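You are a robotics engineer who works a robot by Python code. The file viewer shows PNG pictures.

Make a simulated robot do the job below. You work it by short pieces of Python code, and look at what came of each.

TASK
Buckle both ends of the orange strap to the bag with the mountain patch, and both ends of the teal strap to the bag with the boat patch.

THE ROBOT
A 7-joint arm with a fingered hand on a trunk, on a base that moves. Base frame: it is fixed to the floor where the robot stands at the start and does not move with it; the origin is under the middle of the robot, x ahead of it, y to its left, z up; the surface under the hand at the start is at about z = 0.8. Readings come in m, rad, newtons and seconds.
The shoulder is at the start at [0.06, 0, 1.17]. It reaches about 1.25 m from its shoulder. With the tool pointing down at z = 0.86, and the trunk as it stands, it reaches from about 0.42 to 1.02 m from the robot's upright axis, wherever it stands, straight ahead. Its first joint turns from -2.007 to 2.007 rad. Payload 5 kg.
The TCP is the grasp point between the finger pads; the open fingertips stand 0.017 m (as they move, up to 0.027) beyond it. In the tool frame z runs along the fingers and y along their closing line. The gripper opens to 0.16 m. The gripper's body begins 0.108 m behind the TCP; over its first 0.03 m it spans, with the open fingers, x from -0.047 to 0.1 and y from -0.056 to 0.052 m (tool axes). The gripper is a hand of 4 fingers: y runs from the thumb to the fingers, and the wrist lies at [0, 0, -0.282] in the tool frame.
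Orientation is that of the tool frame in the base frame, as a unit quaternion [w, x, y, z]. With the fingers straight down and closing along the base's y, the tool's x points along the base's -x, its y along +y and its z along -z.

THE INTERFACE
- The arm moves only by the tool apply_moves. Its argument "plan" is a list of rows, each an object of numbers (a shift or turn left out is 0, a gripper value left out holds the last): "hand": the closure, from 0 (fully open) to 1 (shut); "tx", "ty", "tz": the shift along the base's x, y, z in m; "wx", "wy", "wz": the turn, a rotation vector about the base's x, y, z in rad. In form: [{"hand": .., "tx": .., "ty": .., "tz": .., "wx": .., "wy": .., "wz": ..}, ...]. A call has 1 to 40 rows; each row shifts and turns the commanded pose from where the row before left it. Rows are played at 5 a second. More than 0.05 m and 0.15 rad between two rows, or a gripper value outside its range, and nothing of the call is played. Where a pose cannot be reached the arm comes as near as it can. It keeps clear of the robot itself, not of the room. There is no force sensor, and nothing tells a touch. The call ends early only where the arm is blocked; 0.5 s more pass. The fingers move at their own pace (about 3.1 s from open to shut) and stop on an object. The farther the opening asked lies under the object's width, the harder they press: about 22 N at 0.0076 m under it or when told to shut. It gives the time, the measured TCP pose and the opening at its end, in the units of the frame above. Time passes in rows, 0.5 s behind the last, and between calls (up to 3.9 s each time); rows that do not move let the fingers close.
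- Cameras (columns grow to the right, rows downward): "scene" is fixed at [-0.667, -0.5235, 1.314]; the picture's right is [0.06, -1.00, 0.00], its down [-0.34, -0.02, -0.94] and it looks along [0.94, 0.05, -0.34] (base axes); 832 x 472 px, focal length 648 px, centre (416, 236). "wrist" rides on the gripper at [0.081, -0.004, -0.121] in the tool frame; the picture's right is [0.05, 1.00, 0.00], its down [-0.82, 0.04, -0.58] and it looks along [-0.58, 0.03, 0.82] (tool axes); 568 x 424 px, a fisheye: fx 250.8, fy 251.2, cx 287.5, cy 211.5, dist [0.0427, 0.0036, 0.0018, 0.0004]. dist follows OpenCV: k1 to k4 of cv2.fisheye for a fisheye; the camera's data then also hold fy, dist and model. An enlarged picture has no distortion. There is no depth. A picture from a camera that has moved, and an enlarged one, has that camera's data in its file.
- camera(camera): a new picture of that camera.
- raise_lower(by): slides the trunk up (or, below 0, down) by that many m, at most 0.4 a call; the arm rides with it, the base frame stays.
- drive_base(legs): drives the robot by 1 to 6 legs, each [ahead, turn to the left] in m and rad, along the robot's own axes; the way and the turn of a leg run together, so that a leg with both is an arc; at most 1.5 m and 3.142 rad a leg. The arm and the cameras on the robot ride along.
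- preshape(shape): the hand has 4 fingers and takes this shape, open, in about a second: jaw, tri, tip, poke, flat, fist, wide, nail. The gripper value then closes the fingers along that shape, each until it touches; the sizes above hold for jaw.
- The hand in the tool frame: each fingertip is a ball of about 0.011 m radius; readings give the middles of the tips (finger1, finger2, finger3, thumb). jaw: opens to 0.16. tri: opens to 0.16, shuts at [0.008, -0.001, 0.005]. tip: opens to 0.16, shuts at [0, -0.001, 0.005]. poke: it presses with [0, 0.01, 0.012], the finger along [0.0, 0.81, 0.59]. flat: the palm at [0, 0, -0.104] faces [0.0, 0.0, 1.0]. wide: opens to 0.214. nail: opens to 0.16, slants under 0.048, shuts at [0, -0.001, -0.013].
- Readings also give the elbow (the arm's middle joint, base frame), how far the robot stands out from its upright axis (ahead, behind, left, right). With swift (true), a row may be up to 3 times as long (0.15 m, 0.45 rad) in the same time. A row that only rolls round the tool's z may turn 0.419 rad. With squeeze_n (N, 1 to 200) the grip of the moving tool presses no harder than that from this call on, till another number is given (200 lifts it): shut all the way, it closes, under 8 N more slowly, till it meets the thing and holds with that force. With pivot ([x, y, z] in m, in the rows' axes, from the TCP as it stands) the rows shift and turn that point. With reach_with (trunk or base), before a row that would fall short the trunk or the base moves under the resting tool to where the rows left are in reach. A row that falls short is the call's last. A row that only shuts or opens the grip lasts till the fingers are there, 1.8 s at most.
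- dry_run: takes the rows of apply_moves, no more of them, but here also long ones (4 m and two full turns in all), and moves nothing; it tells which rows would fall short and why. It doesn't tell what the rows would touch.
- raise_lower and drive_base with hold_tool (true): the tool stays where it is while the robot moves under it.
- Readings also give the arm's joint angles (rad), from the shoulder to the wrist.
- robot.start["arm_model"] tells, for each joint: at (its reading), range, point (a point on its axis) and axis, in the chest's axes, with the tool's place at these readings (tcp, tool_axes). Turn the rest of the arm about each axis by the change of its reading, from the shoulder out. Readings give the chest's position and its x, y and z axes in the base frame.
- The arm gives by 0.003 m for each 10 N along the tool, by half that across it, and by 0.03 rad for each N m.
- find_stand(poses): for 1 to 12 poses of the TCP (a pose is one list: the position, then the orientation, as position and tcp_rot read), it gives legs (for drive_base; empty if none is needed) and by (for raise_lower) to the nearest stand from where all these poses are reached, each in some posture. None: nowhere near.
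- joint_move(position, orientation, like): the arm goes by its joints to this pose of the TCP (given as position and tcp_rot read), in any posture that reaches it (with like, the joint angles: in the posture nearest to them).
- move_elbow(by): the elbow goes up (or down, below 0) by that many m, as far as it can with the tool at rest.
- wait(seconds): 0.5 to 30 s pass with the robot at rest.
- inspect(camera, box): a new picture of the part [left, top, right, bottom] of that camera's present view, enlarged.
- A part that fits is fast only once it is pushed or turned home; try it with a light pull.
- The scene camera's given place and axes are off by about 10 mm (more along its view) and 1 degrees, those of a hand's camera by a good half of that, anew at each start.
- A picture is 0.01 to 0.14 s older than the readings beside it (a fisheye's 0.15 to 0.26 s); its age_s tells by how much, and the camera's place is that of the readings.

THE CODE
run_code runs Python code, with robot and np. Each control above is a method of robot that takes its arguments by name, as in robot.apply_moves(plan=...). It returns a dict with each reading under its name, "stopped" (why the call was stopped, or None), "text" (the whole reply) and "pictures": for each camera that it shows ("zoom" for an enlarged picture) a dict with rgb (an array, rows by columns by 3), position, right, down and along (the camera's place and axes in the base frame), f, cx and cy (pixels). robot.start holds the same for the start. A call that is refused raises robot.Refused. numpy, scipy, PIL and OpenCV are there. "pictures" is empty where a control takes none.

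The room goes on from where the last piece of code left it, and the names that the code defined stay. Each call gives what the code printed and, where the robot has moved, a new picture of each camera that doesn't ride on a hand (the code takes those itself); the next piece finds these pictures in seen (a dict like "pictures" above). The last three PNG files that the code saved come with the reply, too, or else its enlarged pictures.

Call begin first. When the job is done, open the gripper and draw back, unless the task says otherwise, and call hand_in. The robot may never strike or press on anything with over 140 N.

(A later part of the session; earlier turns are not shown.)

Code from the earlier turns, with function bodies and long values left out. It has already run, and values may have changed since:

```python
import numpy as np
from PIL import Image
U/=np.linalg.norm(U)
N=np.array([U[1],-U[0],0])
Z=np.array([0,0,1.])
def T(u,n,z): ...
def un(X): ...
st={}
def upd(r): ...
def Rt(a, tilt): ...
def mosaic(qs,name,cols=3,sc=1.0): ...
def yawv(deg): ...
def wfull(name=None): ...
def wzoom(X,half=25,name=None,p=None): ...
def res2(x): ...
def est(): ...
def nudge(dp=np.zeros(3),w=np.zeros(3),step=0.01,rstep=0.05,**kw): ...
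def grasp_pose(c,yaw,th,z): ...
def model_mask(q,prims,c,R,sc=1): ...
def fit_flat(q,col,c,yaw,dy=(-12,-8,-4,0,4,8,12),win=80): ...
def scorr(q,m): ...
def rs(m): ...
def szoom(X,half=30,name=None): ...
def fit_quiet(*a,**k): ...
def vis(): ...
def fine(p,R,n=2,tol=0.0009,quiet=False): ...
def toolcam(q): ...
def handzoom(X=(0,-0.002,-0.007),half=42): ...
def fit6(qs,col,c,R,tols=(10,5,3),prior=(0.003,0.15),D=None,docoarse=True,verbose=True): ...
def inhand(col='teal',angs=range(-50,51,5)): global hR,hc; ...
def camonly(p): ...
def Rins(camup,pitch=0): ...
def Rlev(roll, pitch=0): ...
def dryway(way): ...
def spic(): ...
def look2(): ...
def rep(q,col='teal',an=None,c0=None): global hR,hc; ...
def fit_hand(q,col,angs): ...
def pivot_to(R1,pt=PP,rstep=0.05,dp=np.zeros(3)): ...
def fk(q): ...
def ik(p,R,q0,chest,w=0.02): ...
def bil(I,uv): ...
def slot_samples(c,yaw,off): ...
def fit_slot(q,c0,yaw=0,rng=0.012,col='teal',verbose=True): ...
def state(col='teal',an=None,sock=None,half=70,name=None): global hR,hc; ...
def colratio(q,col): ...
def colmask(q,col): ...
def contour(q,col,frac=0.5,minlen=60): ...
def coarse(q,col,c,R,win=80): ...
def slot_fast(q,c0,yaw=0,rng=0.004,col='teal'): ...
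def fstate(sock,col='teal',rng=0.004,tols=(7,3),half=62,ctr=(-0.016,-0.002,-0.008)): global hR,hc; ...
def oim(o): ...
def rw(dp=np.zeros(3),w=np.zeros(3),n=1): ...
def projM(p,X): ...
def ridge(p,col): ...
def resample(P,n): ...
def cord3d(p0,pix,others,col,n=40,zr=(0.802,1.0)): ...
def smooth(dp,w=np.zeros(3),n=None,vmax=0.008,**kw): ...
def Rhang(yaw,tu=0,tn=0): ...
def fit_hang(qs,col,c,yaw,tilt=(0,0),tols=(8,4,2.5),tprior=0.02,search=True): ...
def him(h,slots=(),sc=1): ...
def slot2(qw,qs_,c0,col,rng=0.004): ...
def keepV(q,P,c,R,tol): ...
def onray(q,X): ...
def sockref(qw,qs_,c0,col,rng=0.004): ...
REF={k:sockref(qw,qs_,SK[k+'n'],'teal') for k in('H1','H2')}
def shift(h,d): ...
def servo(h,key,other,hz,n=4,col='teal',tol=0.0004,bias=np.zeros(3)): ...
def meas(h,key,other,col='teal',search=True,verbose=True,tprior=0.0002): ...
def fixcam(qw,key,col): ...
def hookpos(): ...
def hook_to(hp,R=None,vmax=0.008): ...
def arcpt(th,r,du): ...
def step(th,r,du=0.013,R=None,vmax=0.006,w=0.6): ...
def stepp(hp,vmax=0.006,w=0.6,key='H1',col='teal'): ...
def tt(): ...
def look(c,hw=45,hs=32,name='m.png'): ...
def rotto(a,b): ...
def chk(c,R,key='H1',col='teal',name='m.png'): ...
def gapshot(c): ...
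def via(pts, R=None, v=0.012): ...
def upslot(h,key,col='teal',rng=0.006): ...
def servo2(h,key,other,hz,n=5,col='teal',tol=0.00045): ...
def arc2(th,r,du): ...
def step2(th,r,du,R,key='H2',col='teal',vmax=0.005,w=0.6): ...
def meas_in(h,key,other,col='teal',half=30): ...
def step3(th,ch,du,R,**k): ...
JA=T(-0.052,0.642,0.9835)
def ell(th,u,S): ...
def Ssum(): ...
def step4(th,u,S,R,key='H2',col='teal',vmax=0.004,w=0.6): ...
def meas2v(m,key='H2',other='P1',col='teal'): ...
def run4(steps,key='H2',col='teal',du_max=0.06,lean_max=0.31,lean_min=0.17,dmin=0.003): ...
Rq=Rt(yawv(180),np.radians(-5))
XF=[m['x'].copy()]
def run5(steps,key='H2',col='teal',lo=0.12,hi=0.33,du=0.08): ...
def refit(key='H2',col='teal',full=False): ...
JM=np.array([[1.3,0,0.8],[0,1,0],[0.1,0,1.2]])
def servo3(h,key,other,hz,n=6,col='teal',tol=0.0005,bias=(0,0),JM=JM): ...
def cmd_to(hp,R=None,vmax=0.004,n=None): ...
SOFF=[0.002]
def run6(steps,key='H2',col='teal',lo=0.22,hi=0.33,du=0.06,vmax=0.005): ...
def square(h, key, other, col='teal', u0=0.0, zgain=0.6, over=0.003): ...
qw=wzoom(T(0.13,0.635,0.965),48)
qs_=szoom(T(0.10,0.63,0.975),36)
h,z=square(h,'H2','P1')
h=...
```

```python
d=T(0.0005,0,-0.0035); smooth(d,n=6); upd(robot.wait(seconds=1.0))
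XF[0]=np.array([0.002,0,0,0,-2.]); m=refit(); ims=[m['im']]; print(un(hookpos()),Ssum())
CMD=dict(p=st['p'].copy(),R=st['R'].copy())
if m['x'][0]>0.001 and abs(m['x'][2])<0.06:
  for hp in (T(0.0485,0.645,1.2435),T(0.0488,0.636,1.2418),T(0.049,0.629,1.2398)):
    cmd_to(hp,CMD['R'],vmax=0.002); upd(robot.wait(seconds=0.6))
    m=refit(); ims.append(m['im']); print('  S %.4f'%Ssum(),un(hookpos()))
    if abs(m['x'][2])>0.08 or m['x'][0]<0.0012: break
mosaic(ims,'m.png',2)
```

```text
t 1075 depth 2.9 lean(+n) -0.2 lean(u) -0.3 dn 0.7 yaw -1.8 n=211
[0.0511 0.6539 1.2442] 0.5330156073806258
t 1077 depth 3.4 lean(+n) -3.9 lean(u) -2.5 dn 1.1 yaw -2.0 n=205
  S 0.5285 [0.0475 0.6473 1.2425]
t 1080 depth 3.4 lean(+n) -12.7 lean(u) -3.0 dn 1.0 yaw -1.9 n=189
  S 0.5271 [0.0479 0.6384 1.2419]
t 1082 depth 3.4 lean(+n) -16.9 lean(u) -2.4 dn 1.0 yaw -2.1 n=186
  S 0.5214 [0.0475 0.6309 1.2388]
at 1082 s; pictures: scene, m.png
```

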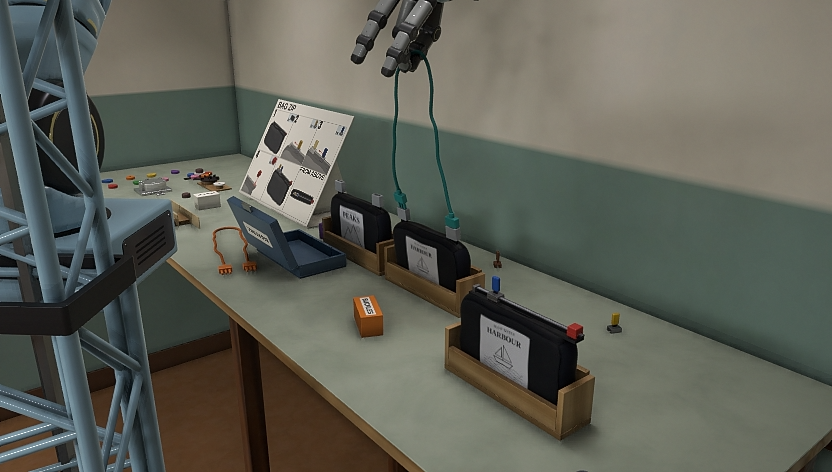

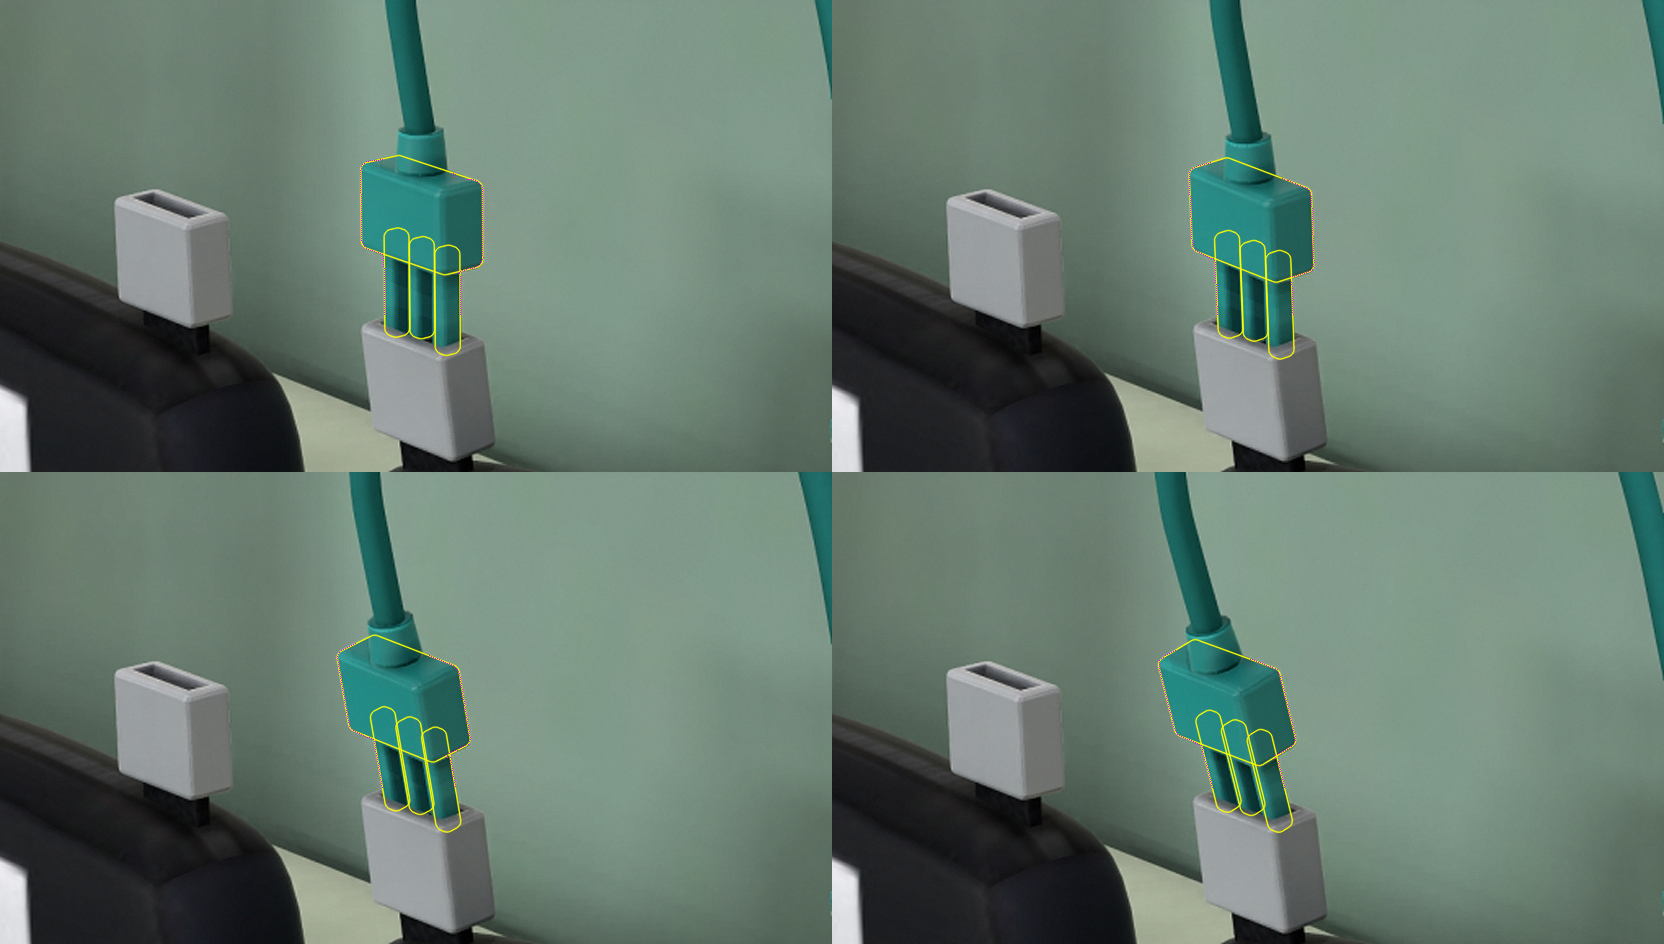

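```python
SOFF[0]=0.0
m=run6([(6,0.048,0.5215,160,-18),(12,0.047,0.5215,160,-16),(19,0.046,0.5215,162,-14),(26,0.045,0.521,164,-12)],vmax=0.004)
```

```text
t 1084 depth 3.4 lean(+n) -17.0 lean(u) -2.2 dn 1.0 yaw -2.1 n=185
  th 6 S 0.5209 hook [0.0476 0.6135 1.2374]
t 1087 depth 3.4 lean(+n) -16.7 lean(u) -2.0 dn 1.0 yaw -2.1 n=186
  th 12 S 0.5202 hook [0.0451 0.5887 1.2335]
t 1090 depth 3.4 lean(+n) -16.6 lean(u) -1.9 dn 1.0 yaw -2.2 n=186
  th 19 S 0.5202 hook [0.0448 0.5596 1.2256]
t 1093 depth 3.4 lean(+n) -17.6 lean(u) -2.0 dn 1.0 yaw -2.2 n=184
  th 26 S 0.5199 hook [0.0429 0.5322 1.2146]
at 1093 s; pictures: scene, m.png
```

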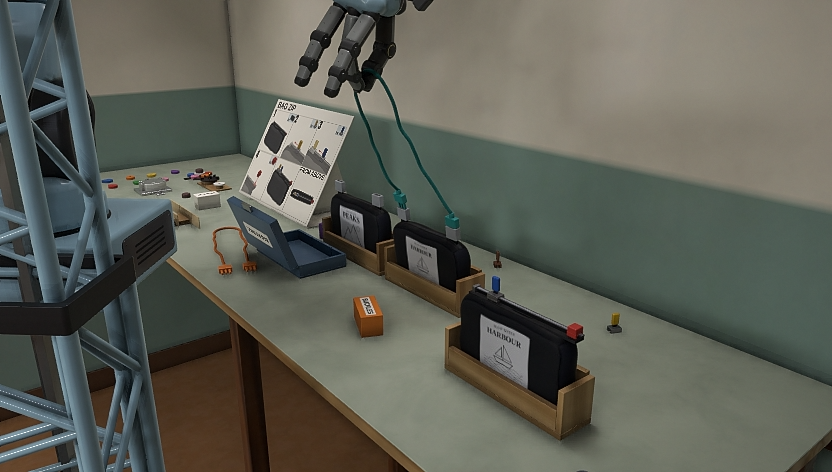

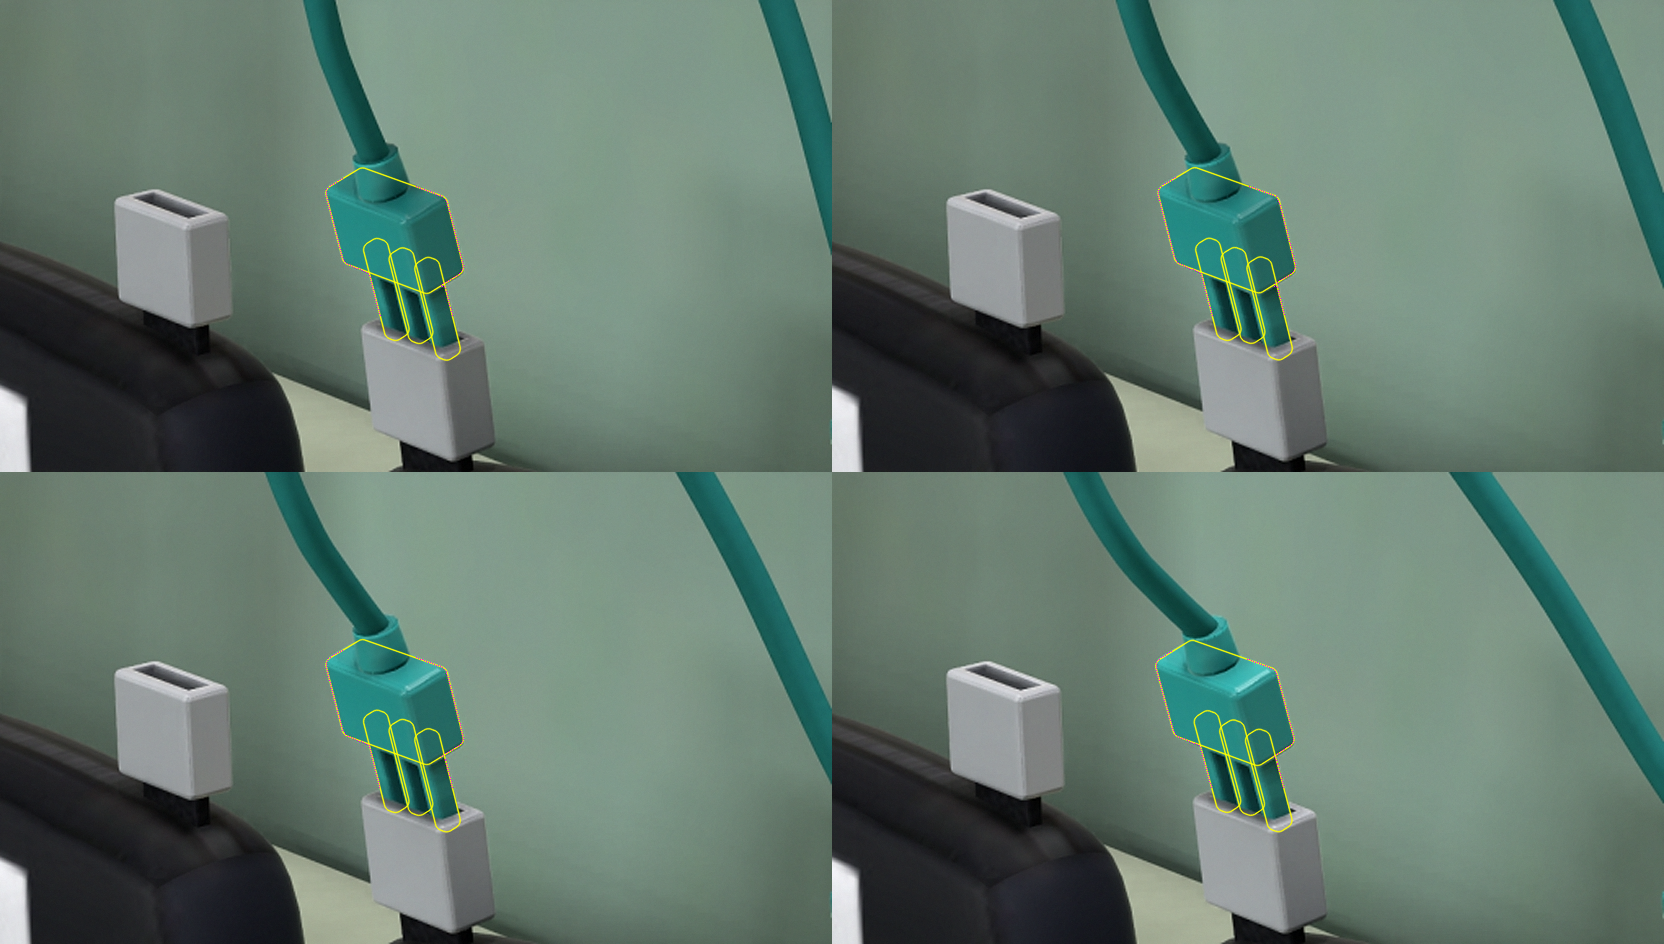

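```python
ADJ=[0.0]
def run7(steps,key='H2',col='teal',lo=0.24,hi=0.35,du=0.06,vmax=0.004,L0=16.7,good=130):
    ims=[]; x0=XF[0].copy()
    for th,u,S_,yw,tl in steps:
        St=S_+ADJ[0]
        cmd_to(ell(th,u,St+SOFF[0]),Rt(yawv(yw),np.radians(tl)),vmax=vmax); upd(robot.wait(seconds=0.5))
        SOFF[0]+=0.3*(St-Ssum())
        m=refit(key,col); ims.append(m['im']); L=-np.degrees(m['x'][1])
        if m['sc']>good: ADJ[0]+=np.clip((L0-L)*0.002,-0.004,0.003) if abs(L0-L)>0.4 else 0
        else: XF[0]=x0.copy()
        print('  th',th,'S %.4f adj %.4f'%(Ssum(),ADJ[0]),'hook',un(hookpos()))
        if not(lo<-m['x'][1]<hi) or abs(m['x'][2]-x0[2])>du or m['sc']<60: print('halt'); break
    mosaic(ims,'m.png',2); return m
m=run7([(33,0.045,0.517,167,-10),(40,0.045,0.515,170,-8),(47,0.045,0.512,173,-7),(53,0.046,0.509,176,-6)])
```

```text
t 1096 depth 3.3 lean(+n) -17.4 lean(u) -2.1 dn 1.0 yaw -2.2 n=183
  th 33 S 0.5174 adj -0.0015 hook [0.0448 0.5061 1.1984]
t 1100 depth 3.3 lean(+n) -17.1 lean(u) -2.1 dn 1.0 yaw -2.2 n=183
  th 40 S 0.5130 adj -0.0024 hook [0.044  0.4827 1.1786]
t 1103 depth 3.4 lean(+n) -17.1 lean(u) -2.1 dn 1.0 yaw -2.2 n=174
  th 47 S 0.5094 adj -0.0024 hook [0.0436 0.4617 1.1564]
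t 1106 depth 3.4 lean(+n) -17.3 lean(u) -2.2 dn 1.0 yaw -2.3 n=166
  th 53 S 0.5070 adj -0.0036 hook [0.0456 0.4454 1.1347]
at 1106 s; pictures: scene, m.png
```

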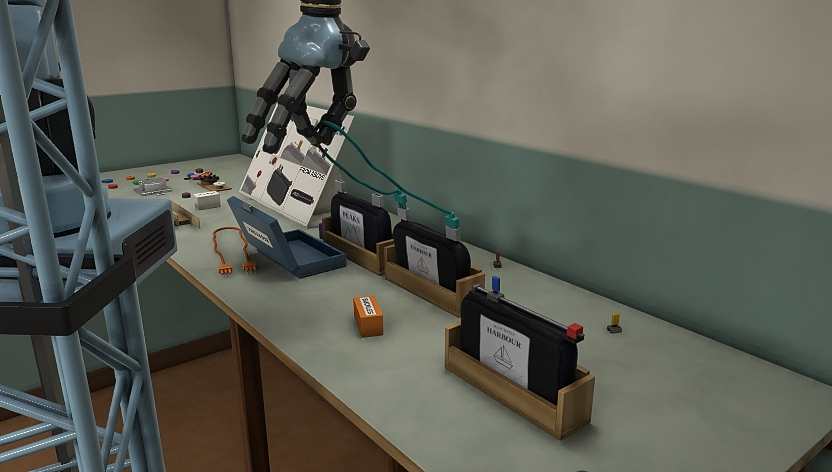

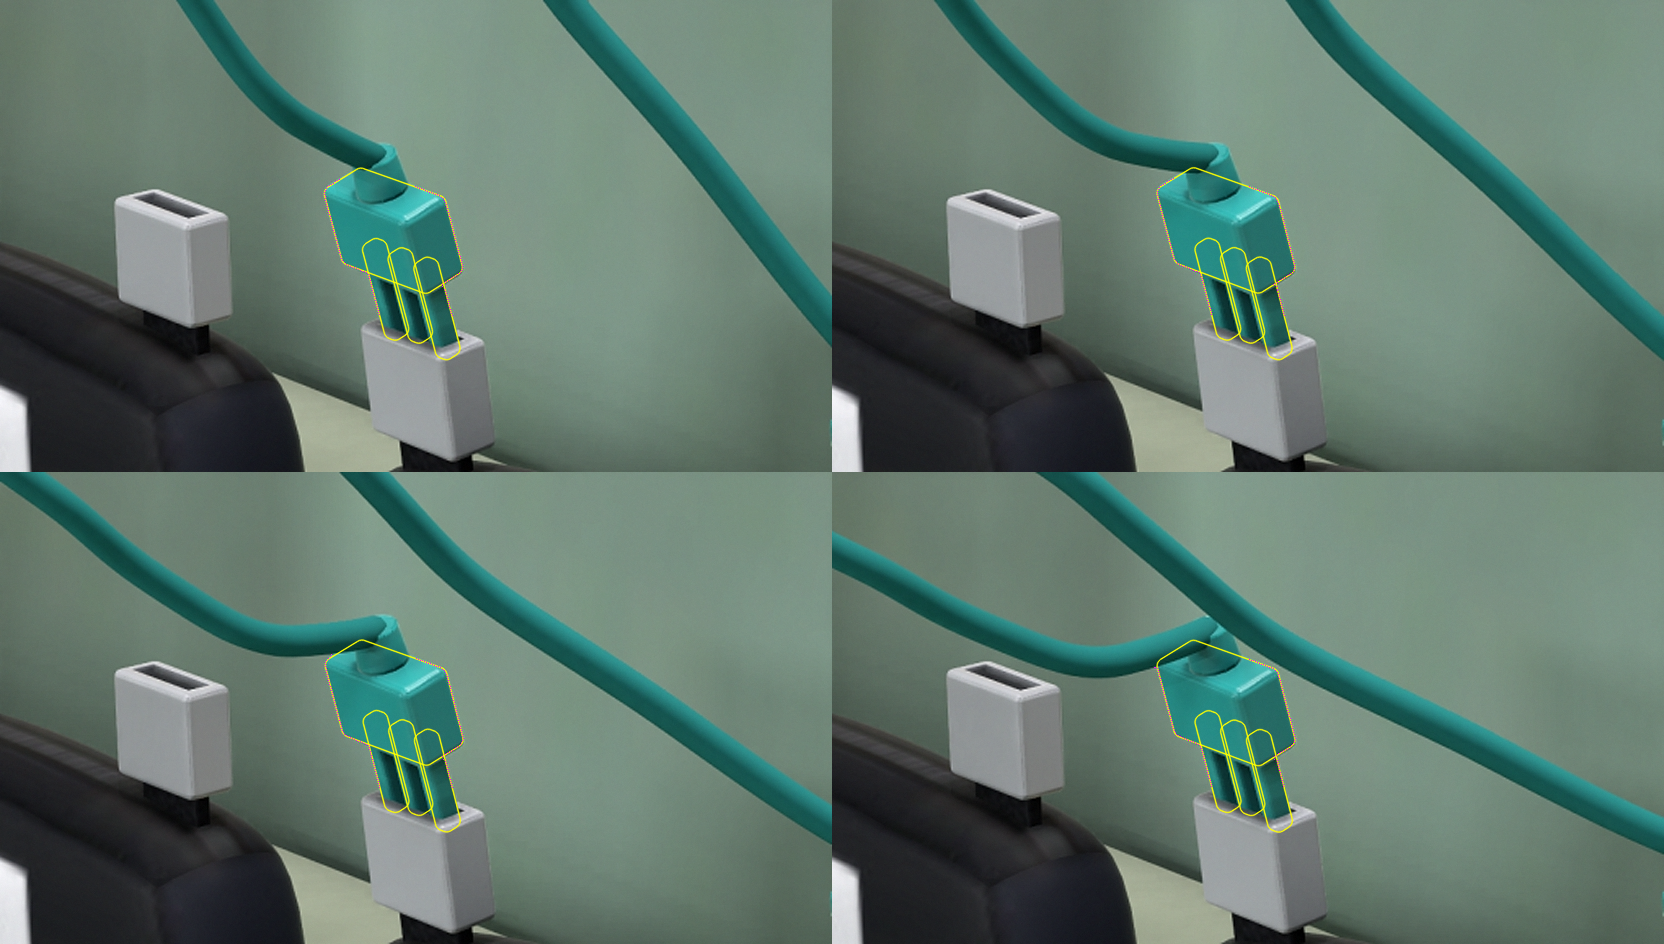

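```python
m=run7([(60,0.047,0.506,178,-5),(67,0.048,0.504,180,-5),(74,0.049,0.502,180,-5),(81,0.051,0.501,180,-5)],L0=17.0)
```

```text
t 1109 depth 3.5 lean(+n) -17.6 lean(u) -2.4 dn 1.1 yaw -2.3 n=132
  th 60 S 0.5021 adj -0.0049 hook [0.0452 0.4319 1.1097]
t 1112 depth 3.5 lean(+n) -18.2 lean(u) -2.5 dn 1.0 yaw -2.3 n=138
  th 67 S 0.5003 adj -0.0072 hook [0.0467 0.4202 1.084 ]
t 1115 depth 3.3 lean(+n) -19.8 lean(u) -3.0 dn 1.0 yaw -2.5 n=153
  th 74 S 0.4954 adj -0.0112 hook [0.0483 0.4128 1.0553]
t 1119 depth 3.3 lean(+n) -20.4 lean(u) -3.5 dn 0.9 yaw -2.6 n=158
  th 81 S 0.4887 adj -0.0152 hook [0.0516 0.4104 1.0266]
halt
at 1119 s; pictures: scene, m.png
```

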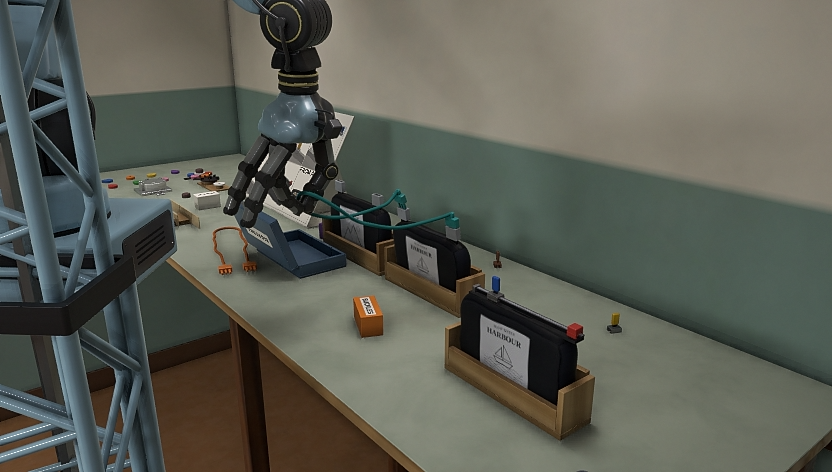

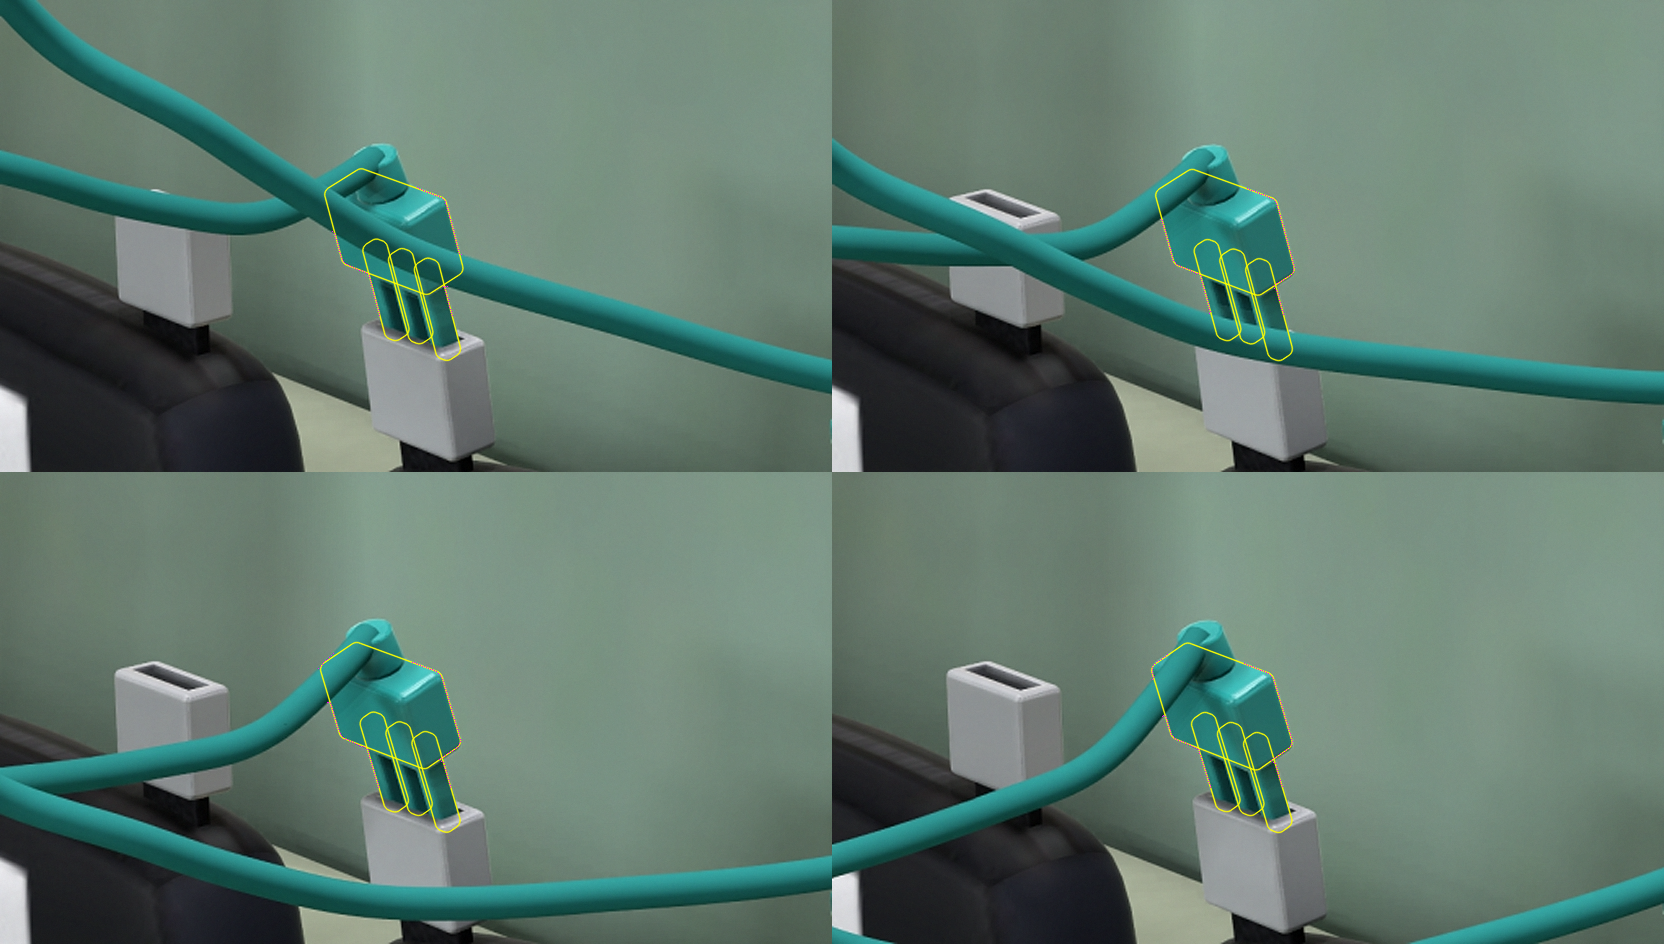

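```python
ADJ[0]=0
def run8(steps,key='H2',col='teal',lo=0.24,hi=0.385,du=0.06,vmax=0.004):
    ims=[]; x0=XF[0].copy()
    for th,u,S_ in steps:
        cmd_to(ell(th,u,S_+SOFF[0]),Rq,vmax=vmax); upd(robot.wait(seconds=0.5))
        SOFF[0]+=0.3*(S_-Ssum())
        m=refit(key,col); ims.append(m['im'])
        print('  th',th,'S %.4f'%Ssum(),'hook',un(hookpos()))
        if not(lo<-m['x'][1]<hi) or abs(m['x'][2]-x0[2])>du or m['sc']<60: print('halt'); break
    mosaic(ims,'m.png',2); return m
m=run8([(81,0.052,0.479),(86,0.054,0.475),(92,0.056,0.474)])
q=wfull('w.png')
```

```text
t 1120 depth 3.2 lean(+n) -19.6 lean(u) -4.6 dn 0.8 yaw -2.6 n=160
  th 81 S 0.4796 hook [0.0506 0.415  1.0256]
t 1123 depth 3.1 lean(+n) -18.4 lean(u) -16.1 dn 0.2 yaw -4.8 n=157
  th 86 S 0.4764 hook [0.0546 0.415  1.0067]
halt
at 1123 s; pictures: scene, m.png, w.png
```

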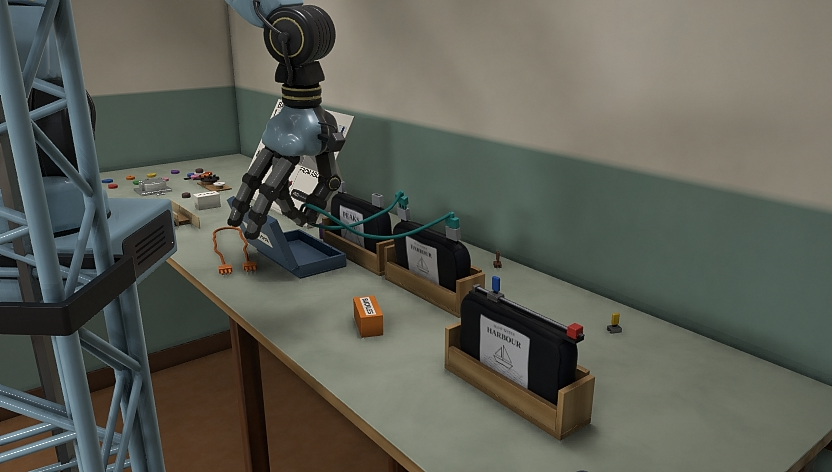

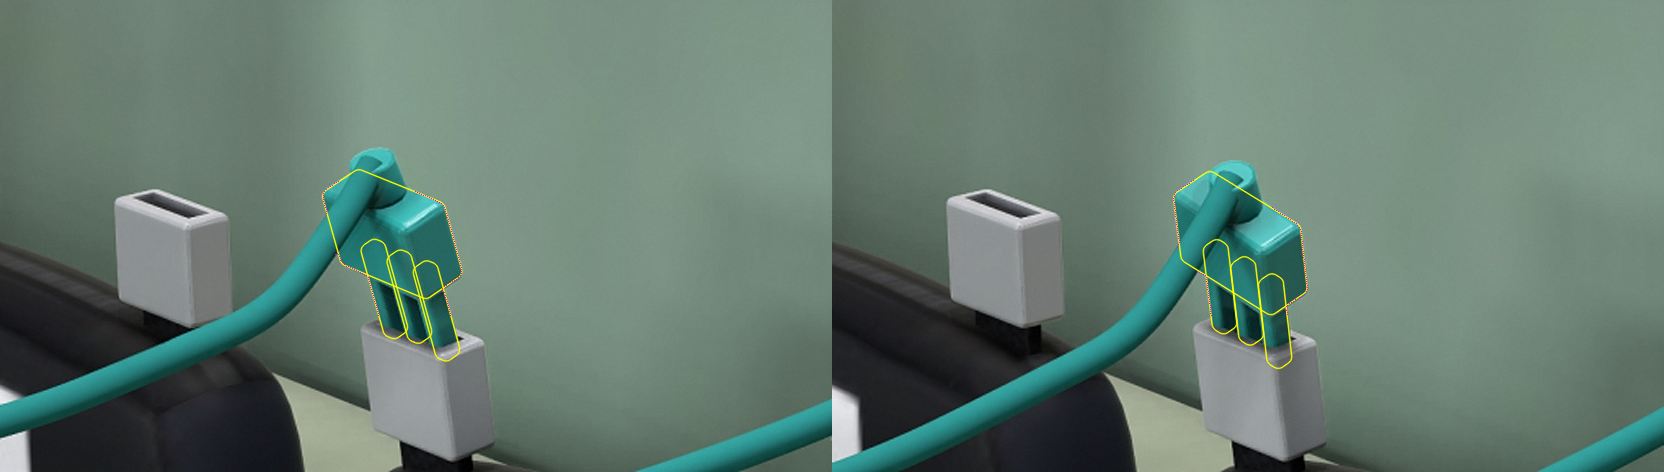

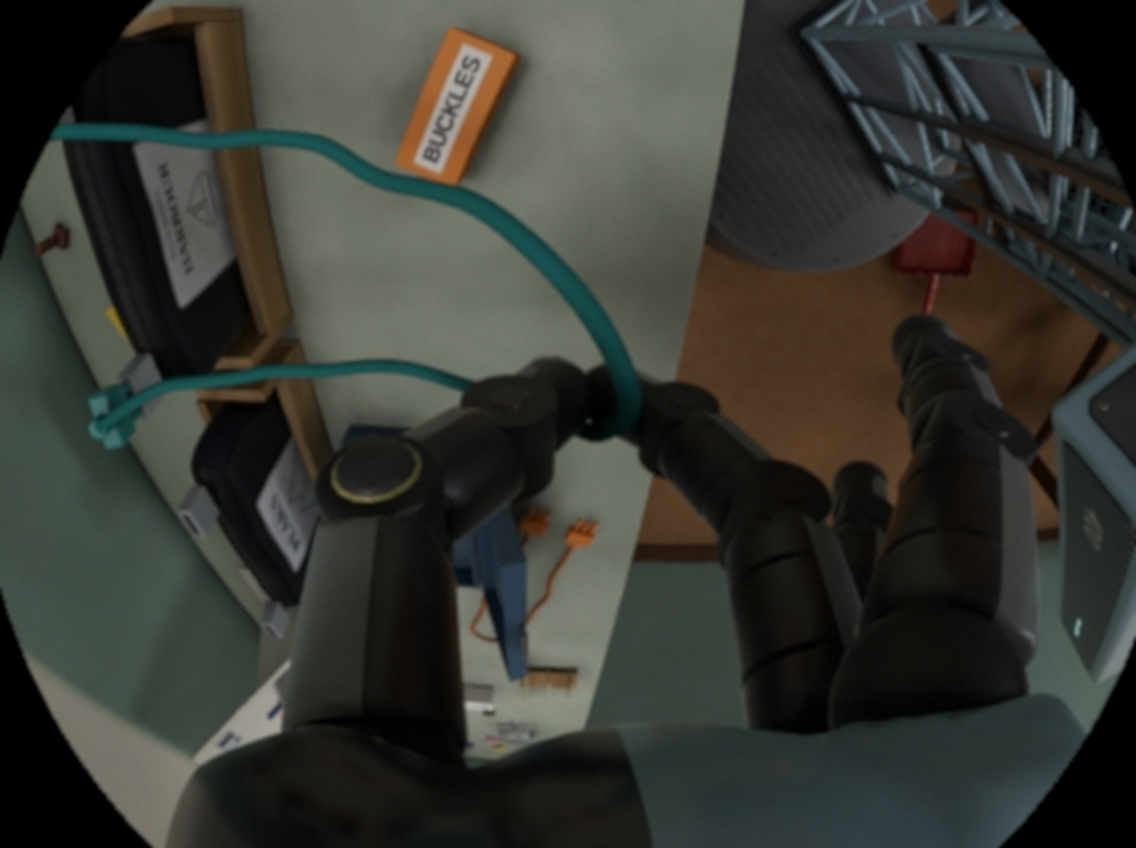

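```python
JBc=T(0.081,0.633,0.994)
def run9(steps,key='H2',col='teal',lo=0.22,hi=0.37,umax=0.43,vmax=0.004):
    ims=[]
    for th,u,ch in steps:
        du=u-un(JBc)[0]; r=np.sqrt(ch*ch-du*du); a=np.radians(th)
        cmd_to(JBc+U*du-N*r*np.sin(a)+Z*r*np.cos(a),Rq,vmax=vmax); upd(robot.wait(seconds=0.5))
        m=refit(key,col); ims.append(m['im'])
        print('  th',th,'chord %.4f A %.4f'%(np.linalg.norm(hookpos()-JBc),np.linalg.norm(hookpos()-JA)),'hook',un(hookpos()))
        if not(lo<-m['x'][1]<hi) or abs(m['x'][2])>umax or m['sc']<60: print('halt'); break
    mosaic(ims,'m.png',2); return m
m=run9([(88,0.068,0.221),(94,0.076,0.222),(101,0.080,0.224),(108,0.082,0.227)])
```

```text
t 1125 depth 3.2 lean(+n) -18.9 lean(u) -16.6 dn 0.1 yaw -5.1 n=155
  th 88 chord 0.2206 A 0.2594 hook [0.0682 0.4129 1.0013]
t 1128 depth 3.0 lean(+n) -26.5 lean(u) -16.5 dn 0.5 yaw -5.1 n=133
  th 94 chord 0.2214 A 0.2631 hook [0.076  0.4122 0.9787]
halt
at 1128 s; pictures: scene, m.png
```

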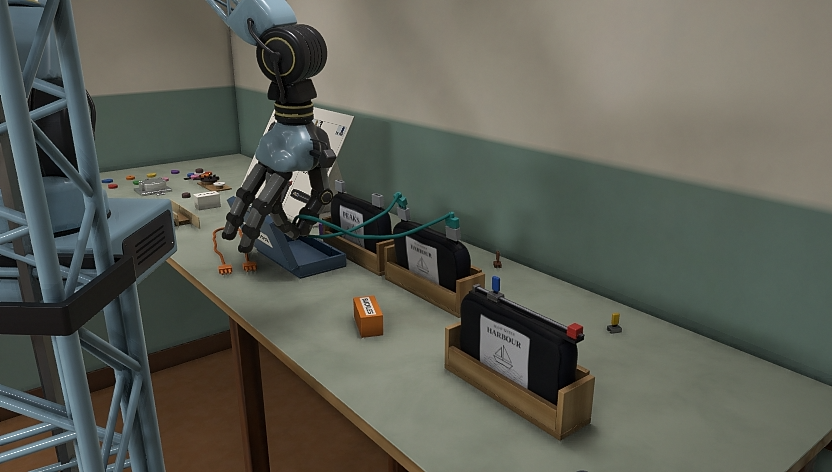

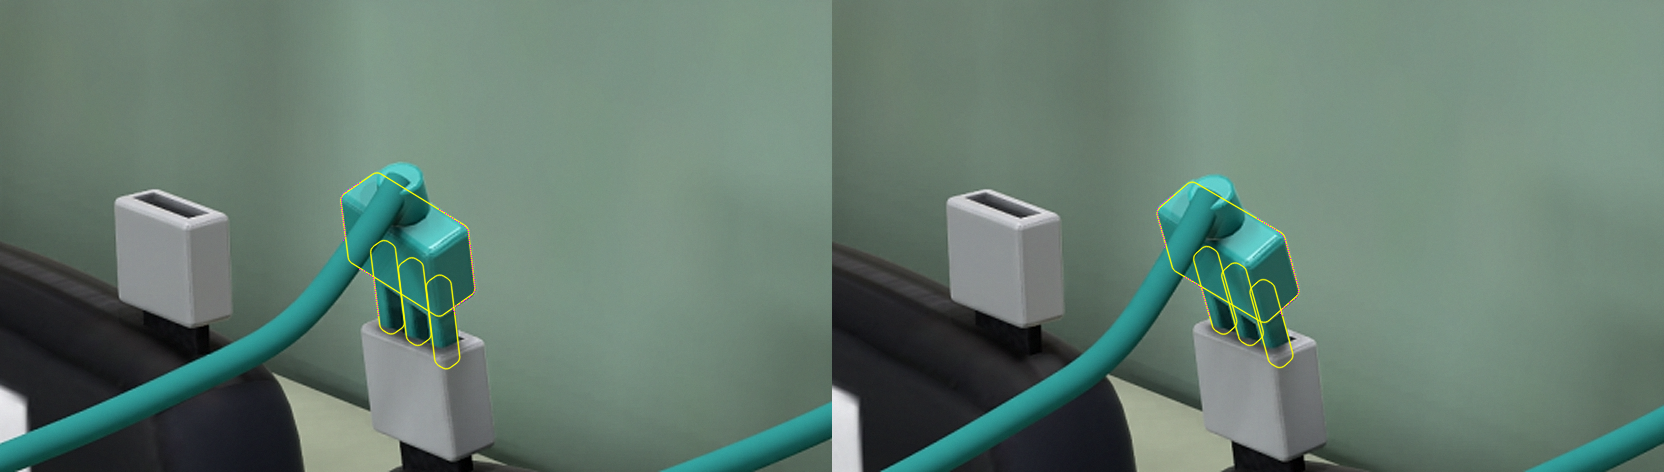

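```python
m=run9([(94,0.076,0.214),(94,0.076,0.208),(94,0.076,0.203)],lo=0.36,hi=0.5,vmax=0.002)
q=wfull('w.png')
```

```text
t 1130 depth 2.7 lean(+n) -25.5 lean(u) -16.4 dn 0.4 yaw -5.1 n=143
  th 94 chord 0.2128 A 0.2561 hook [0.0771 0.4208 0.9785]
t 1131 depth 2.3 lean(+n) -22.8 lean(u) -16.9 dn 0.4 yaw -4.8 n=155
  th 94 chord 0.2066 A 0.2500 hook [0.0756 0.427  0.9801]
t 1133 depth 2.9 lean(+n) -15.2 lean(u) -20.4 dn 0.1 yaw -4.3 n=149
  th 94 chord 0.2022 A 0.2458 hook [0.0747 0.4314 0.9791]
halt
at 1133 s; pictures: scene, m.png, w.png
```

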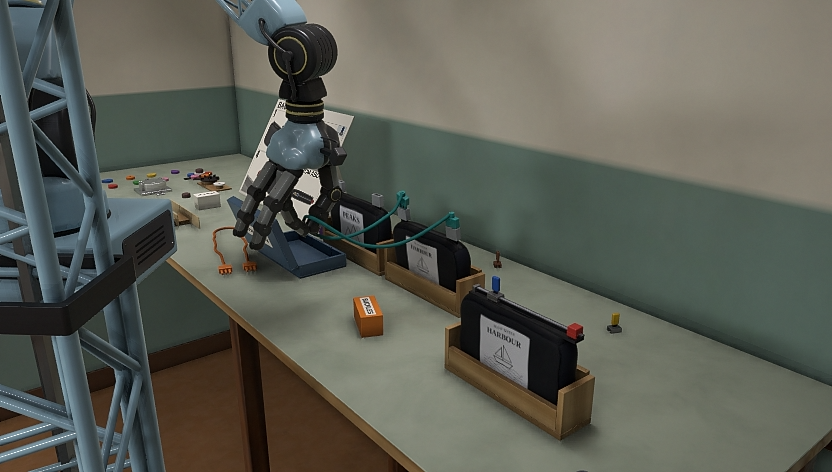

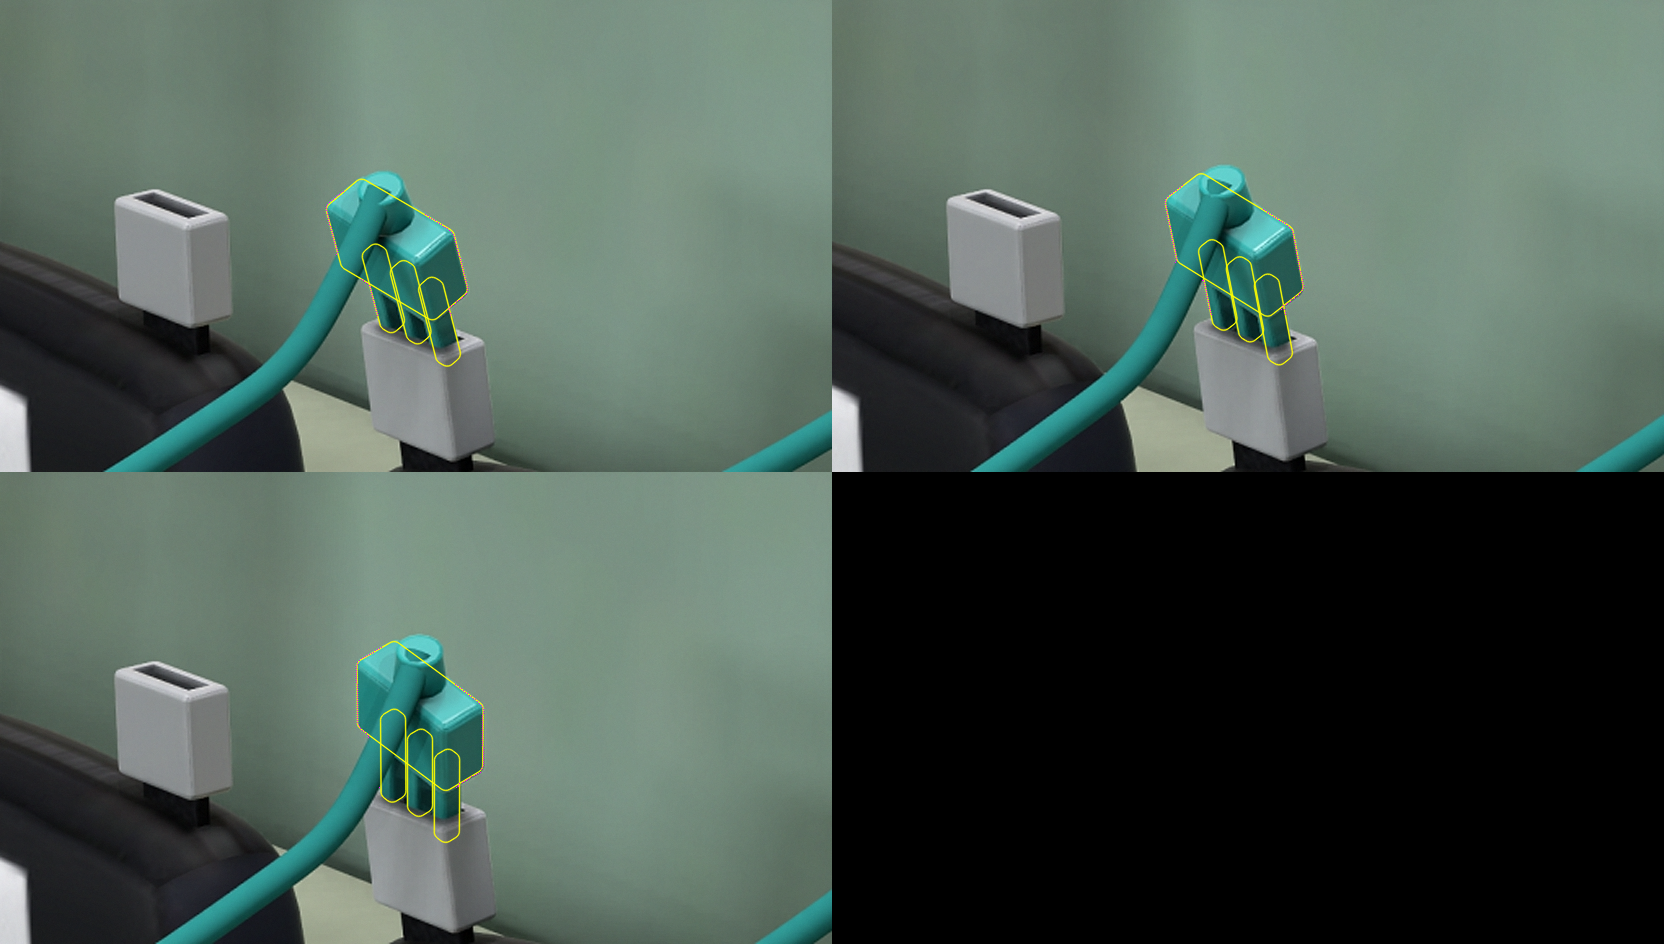

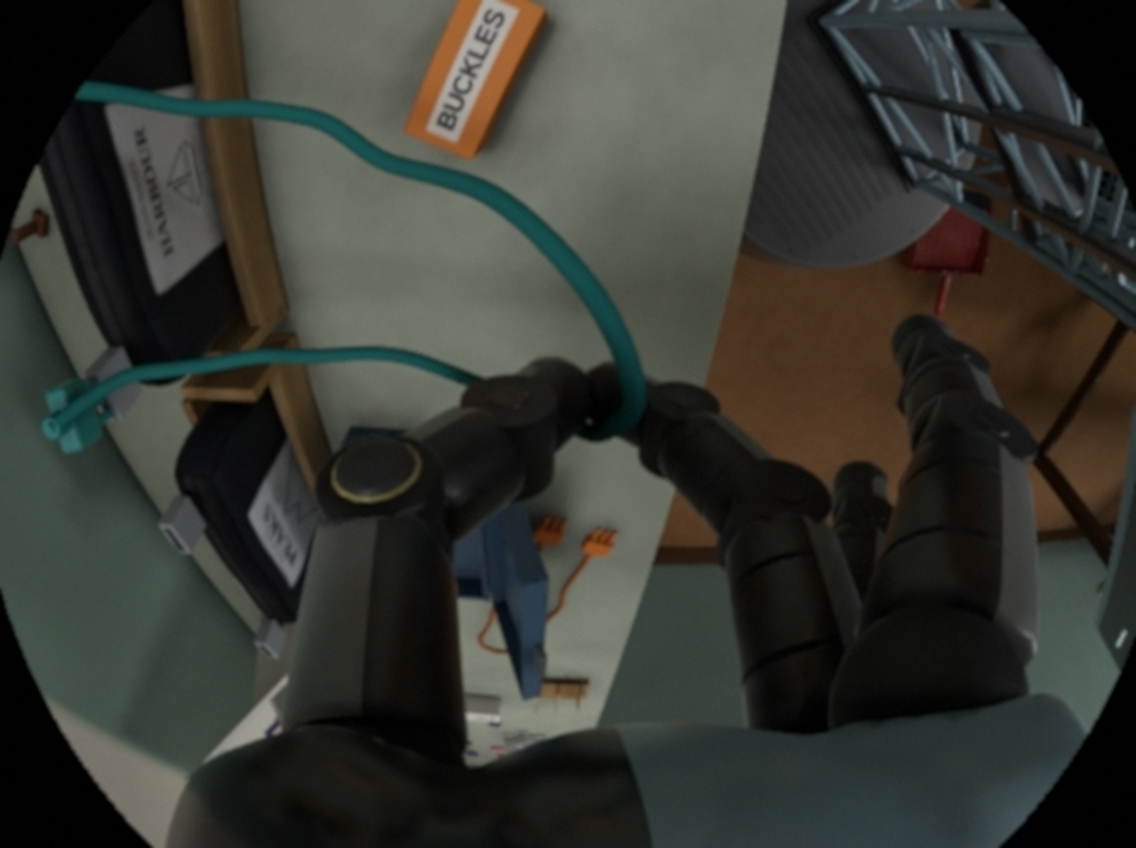

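```python
CH=[0.208]
def run10(steps,key='H2',col='teal',lo=0.15,hi=0.42,umax=0.47,vmax=0.003,L0=16.5):
    ims=[]
    for th,u,dch in steps:
        CH[0]+=dch; ch=CH[0]
        du=u-un(JBc)[0]; r=np.sqrt(ch*ch-du*du); a=np.radians(th)
        cmd_to(JBc+U*du-N*r*np.sin(a)+Z*r*np.cos(a),Rq,vmax=vmax); upd(robot.wait(seconds=0.5))
        m=refit(key,col); ims.append(m['im']); L=-np.degrees(m['x'][1])
        print('  th',th,'chord %.4f A %.4f'%(np.linalg.norm(hookpos()-JBc),np.linalg.norm(hookpos()-JA)),'hook',un(hookpos()))
        if m['sc']>100: CH[0]+=np.clip((L0-L)*0.0009,-0.005,0.005)
        if not(lo<-m['x'][1]<hi) or abs(m['x'][2])>umax or m['sc']<60: print('halt'); break
    mosaic(ims,'m.png',2); return m
m=run10([(99,0.076,0.0),(104,0.076,0.002),(109,0.076,0.002),(114,0.076,0.003)])
```

```text
t 1136 depth 2.9 lean(+n) -16.1 lean(u) -21.5 dn -0.3 yaw -4.9 n=149
  th 99 chord 0.2066 A 0.2495 hook [0.0761 0.4291 0.961 ]
t 1138 depth 3.0 lean(+n) -17.1 lean(u) -21.2 dn -0.1 yaw -4.8 n=144
  th 104 chord 0.2091 A 0.2504 hook [0.0754 0.4303 0.943 ]
t 1141 depth 3.0 lean(+n) -18.0 lean(u) -21.4 dn -0.2 yaw -5.0 n=138
  th 109 chord 0.2118 A 0.2528 hook [0.0773 0.4331 0.9242]
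t 1144 depth 2.9 lean(+n) -21.3 lean(u) -21.5 dn -0.0 yaw -4.8 n=135
  th 114 chord 0.2125 A 0.2517 hook [0.076  0.4393 0.9069]
at 1144 s; pictures: scene, m.png
```

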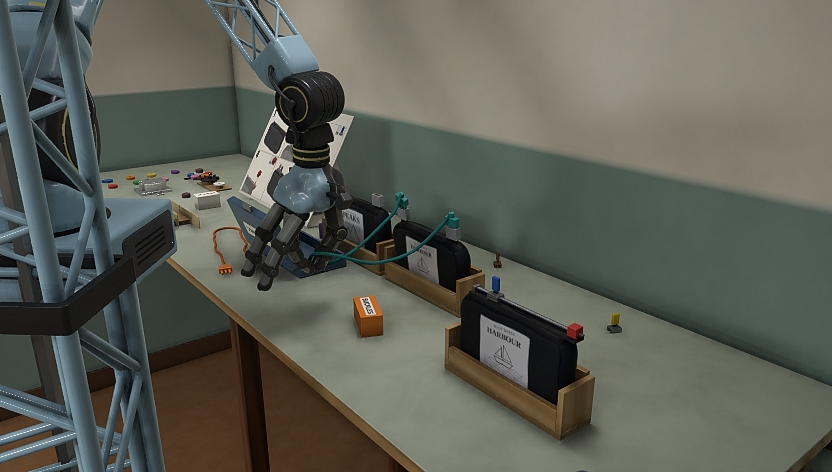

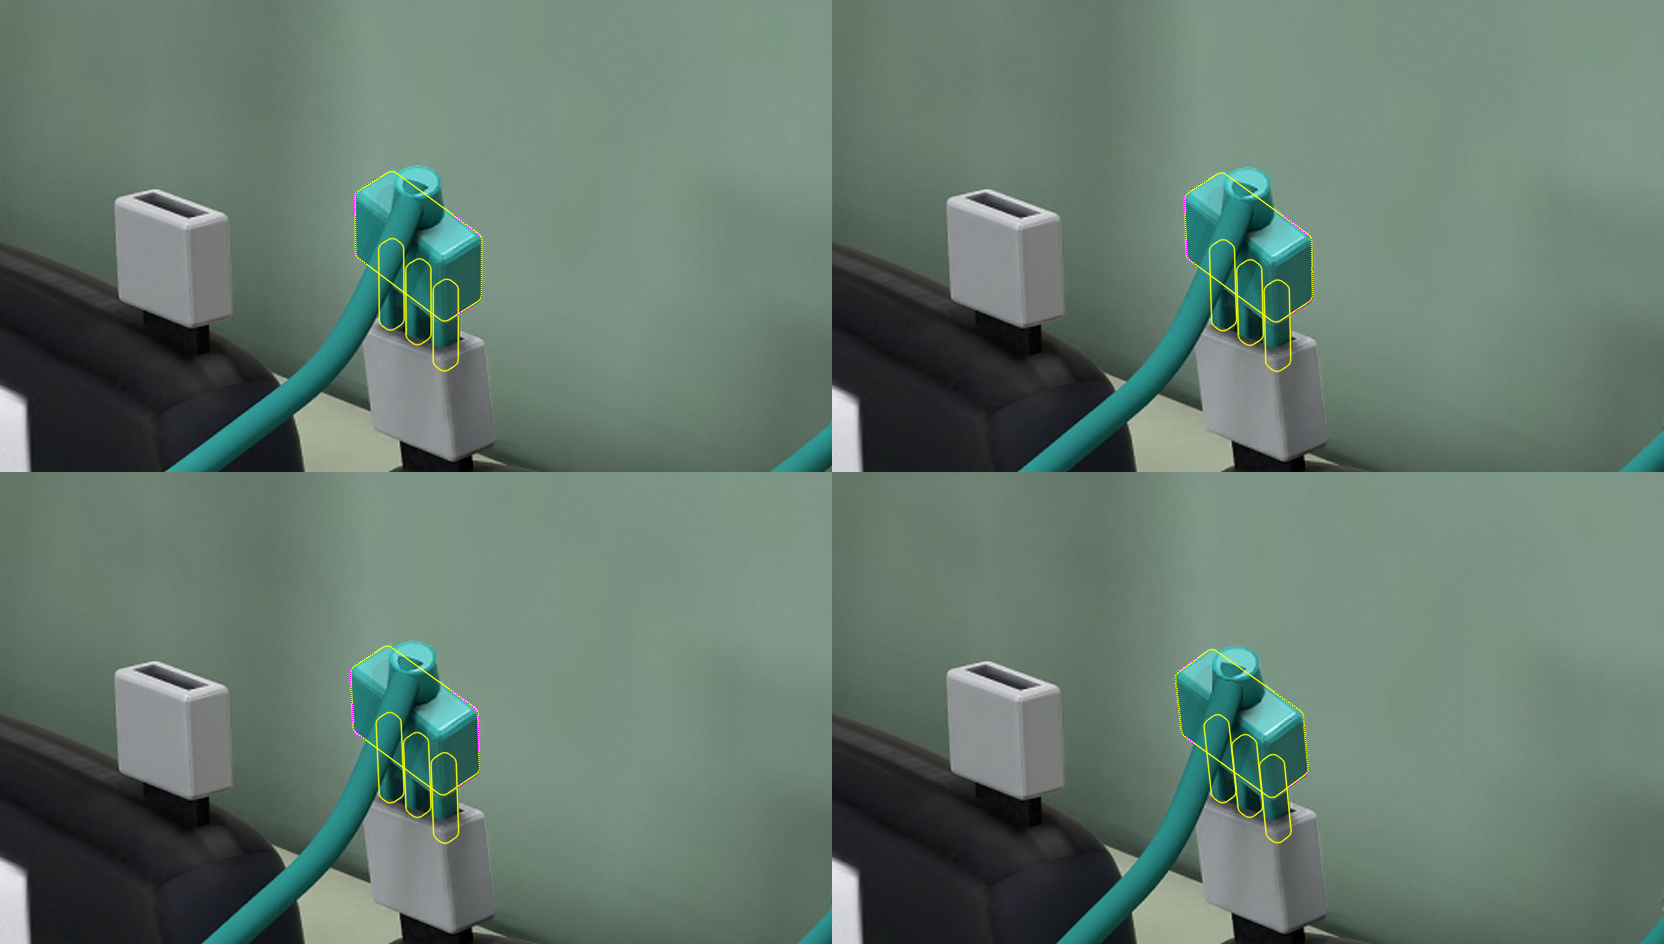

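```python
m=run10([(118,0.076,-0.001),(123,0.076,0.0),(128,0.076,0.0),(133,0.076,0.0)],L0=18)
q=wfull('w.png')
z=szoom(T(0.05,0.54,0.9),65); Image.fromarray(z['rgb']).resize((1664,944),Image.LANCZOS).save('z2.png')
```

```text
t 1146 depth 3.9 lean(+n) -22.8 lean(u) -16.9 dn 1.5 yaw -26.6 n=24
  th 118 chord 0.2082 A 0.2476 hook [0.0767 0.4497 0.8955]
halt
at 1146 s; pictures: scene, m.png, w.png, z2.png
```

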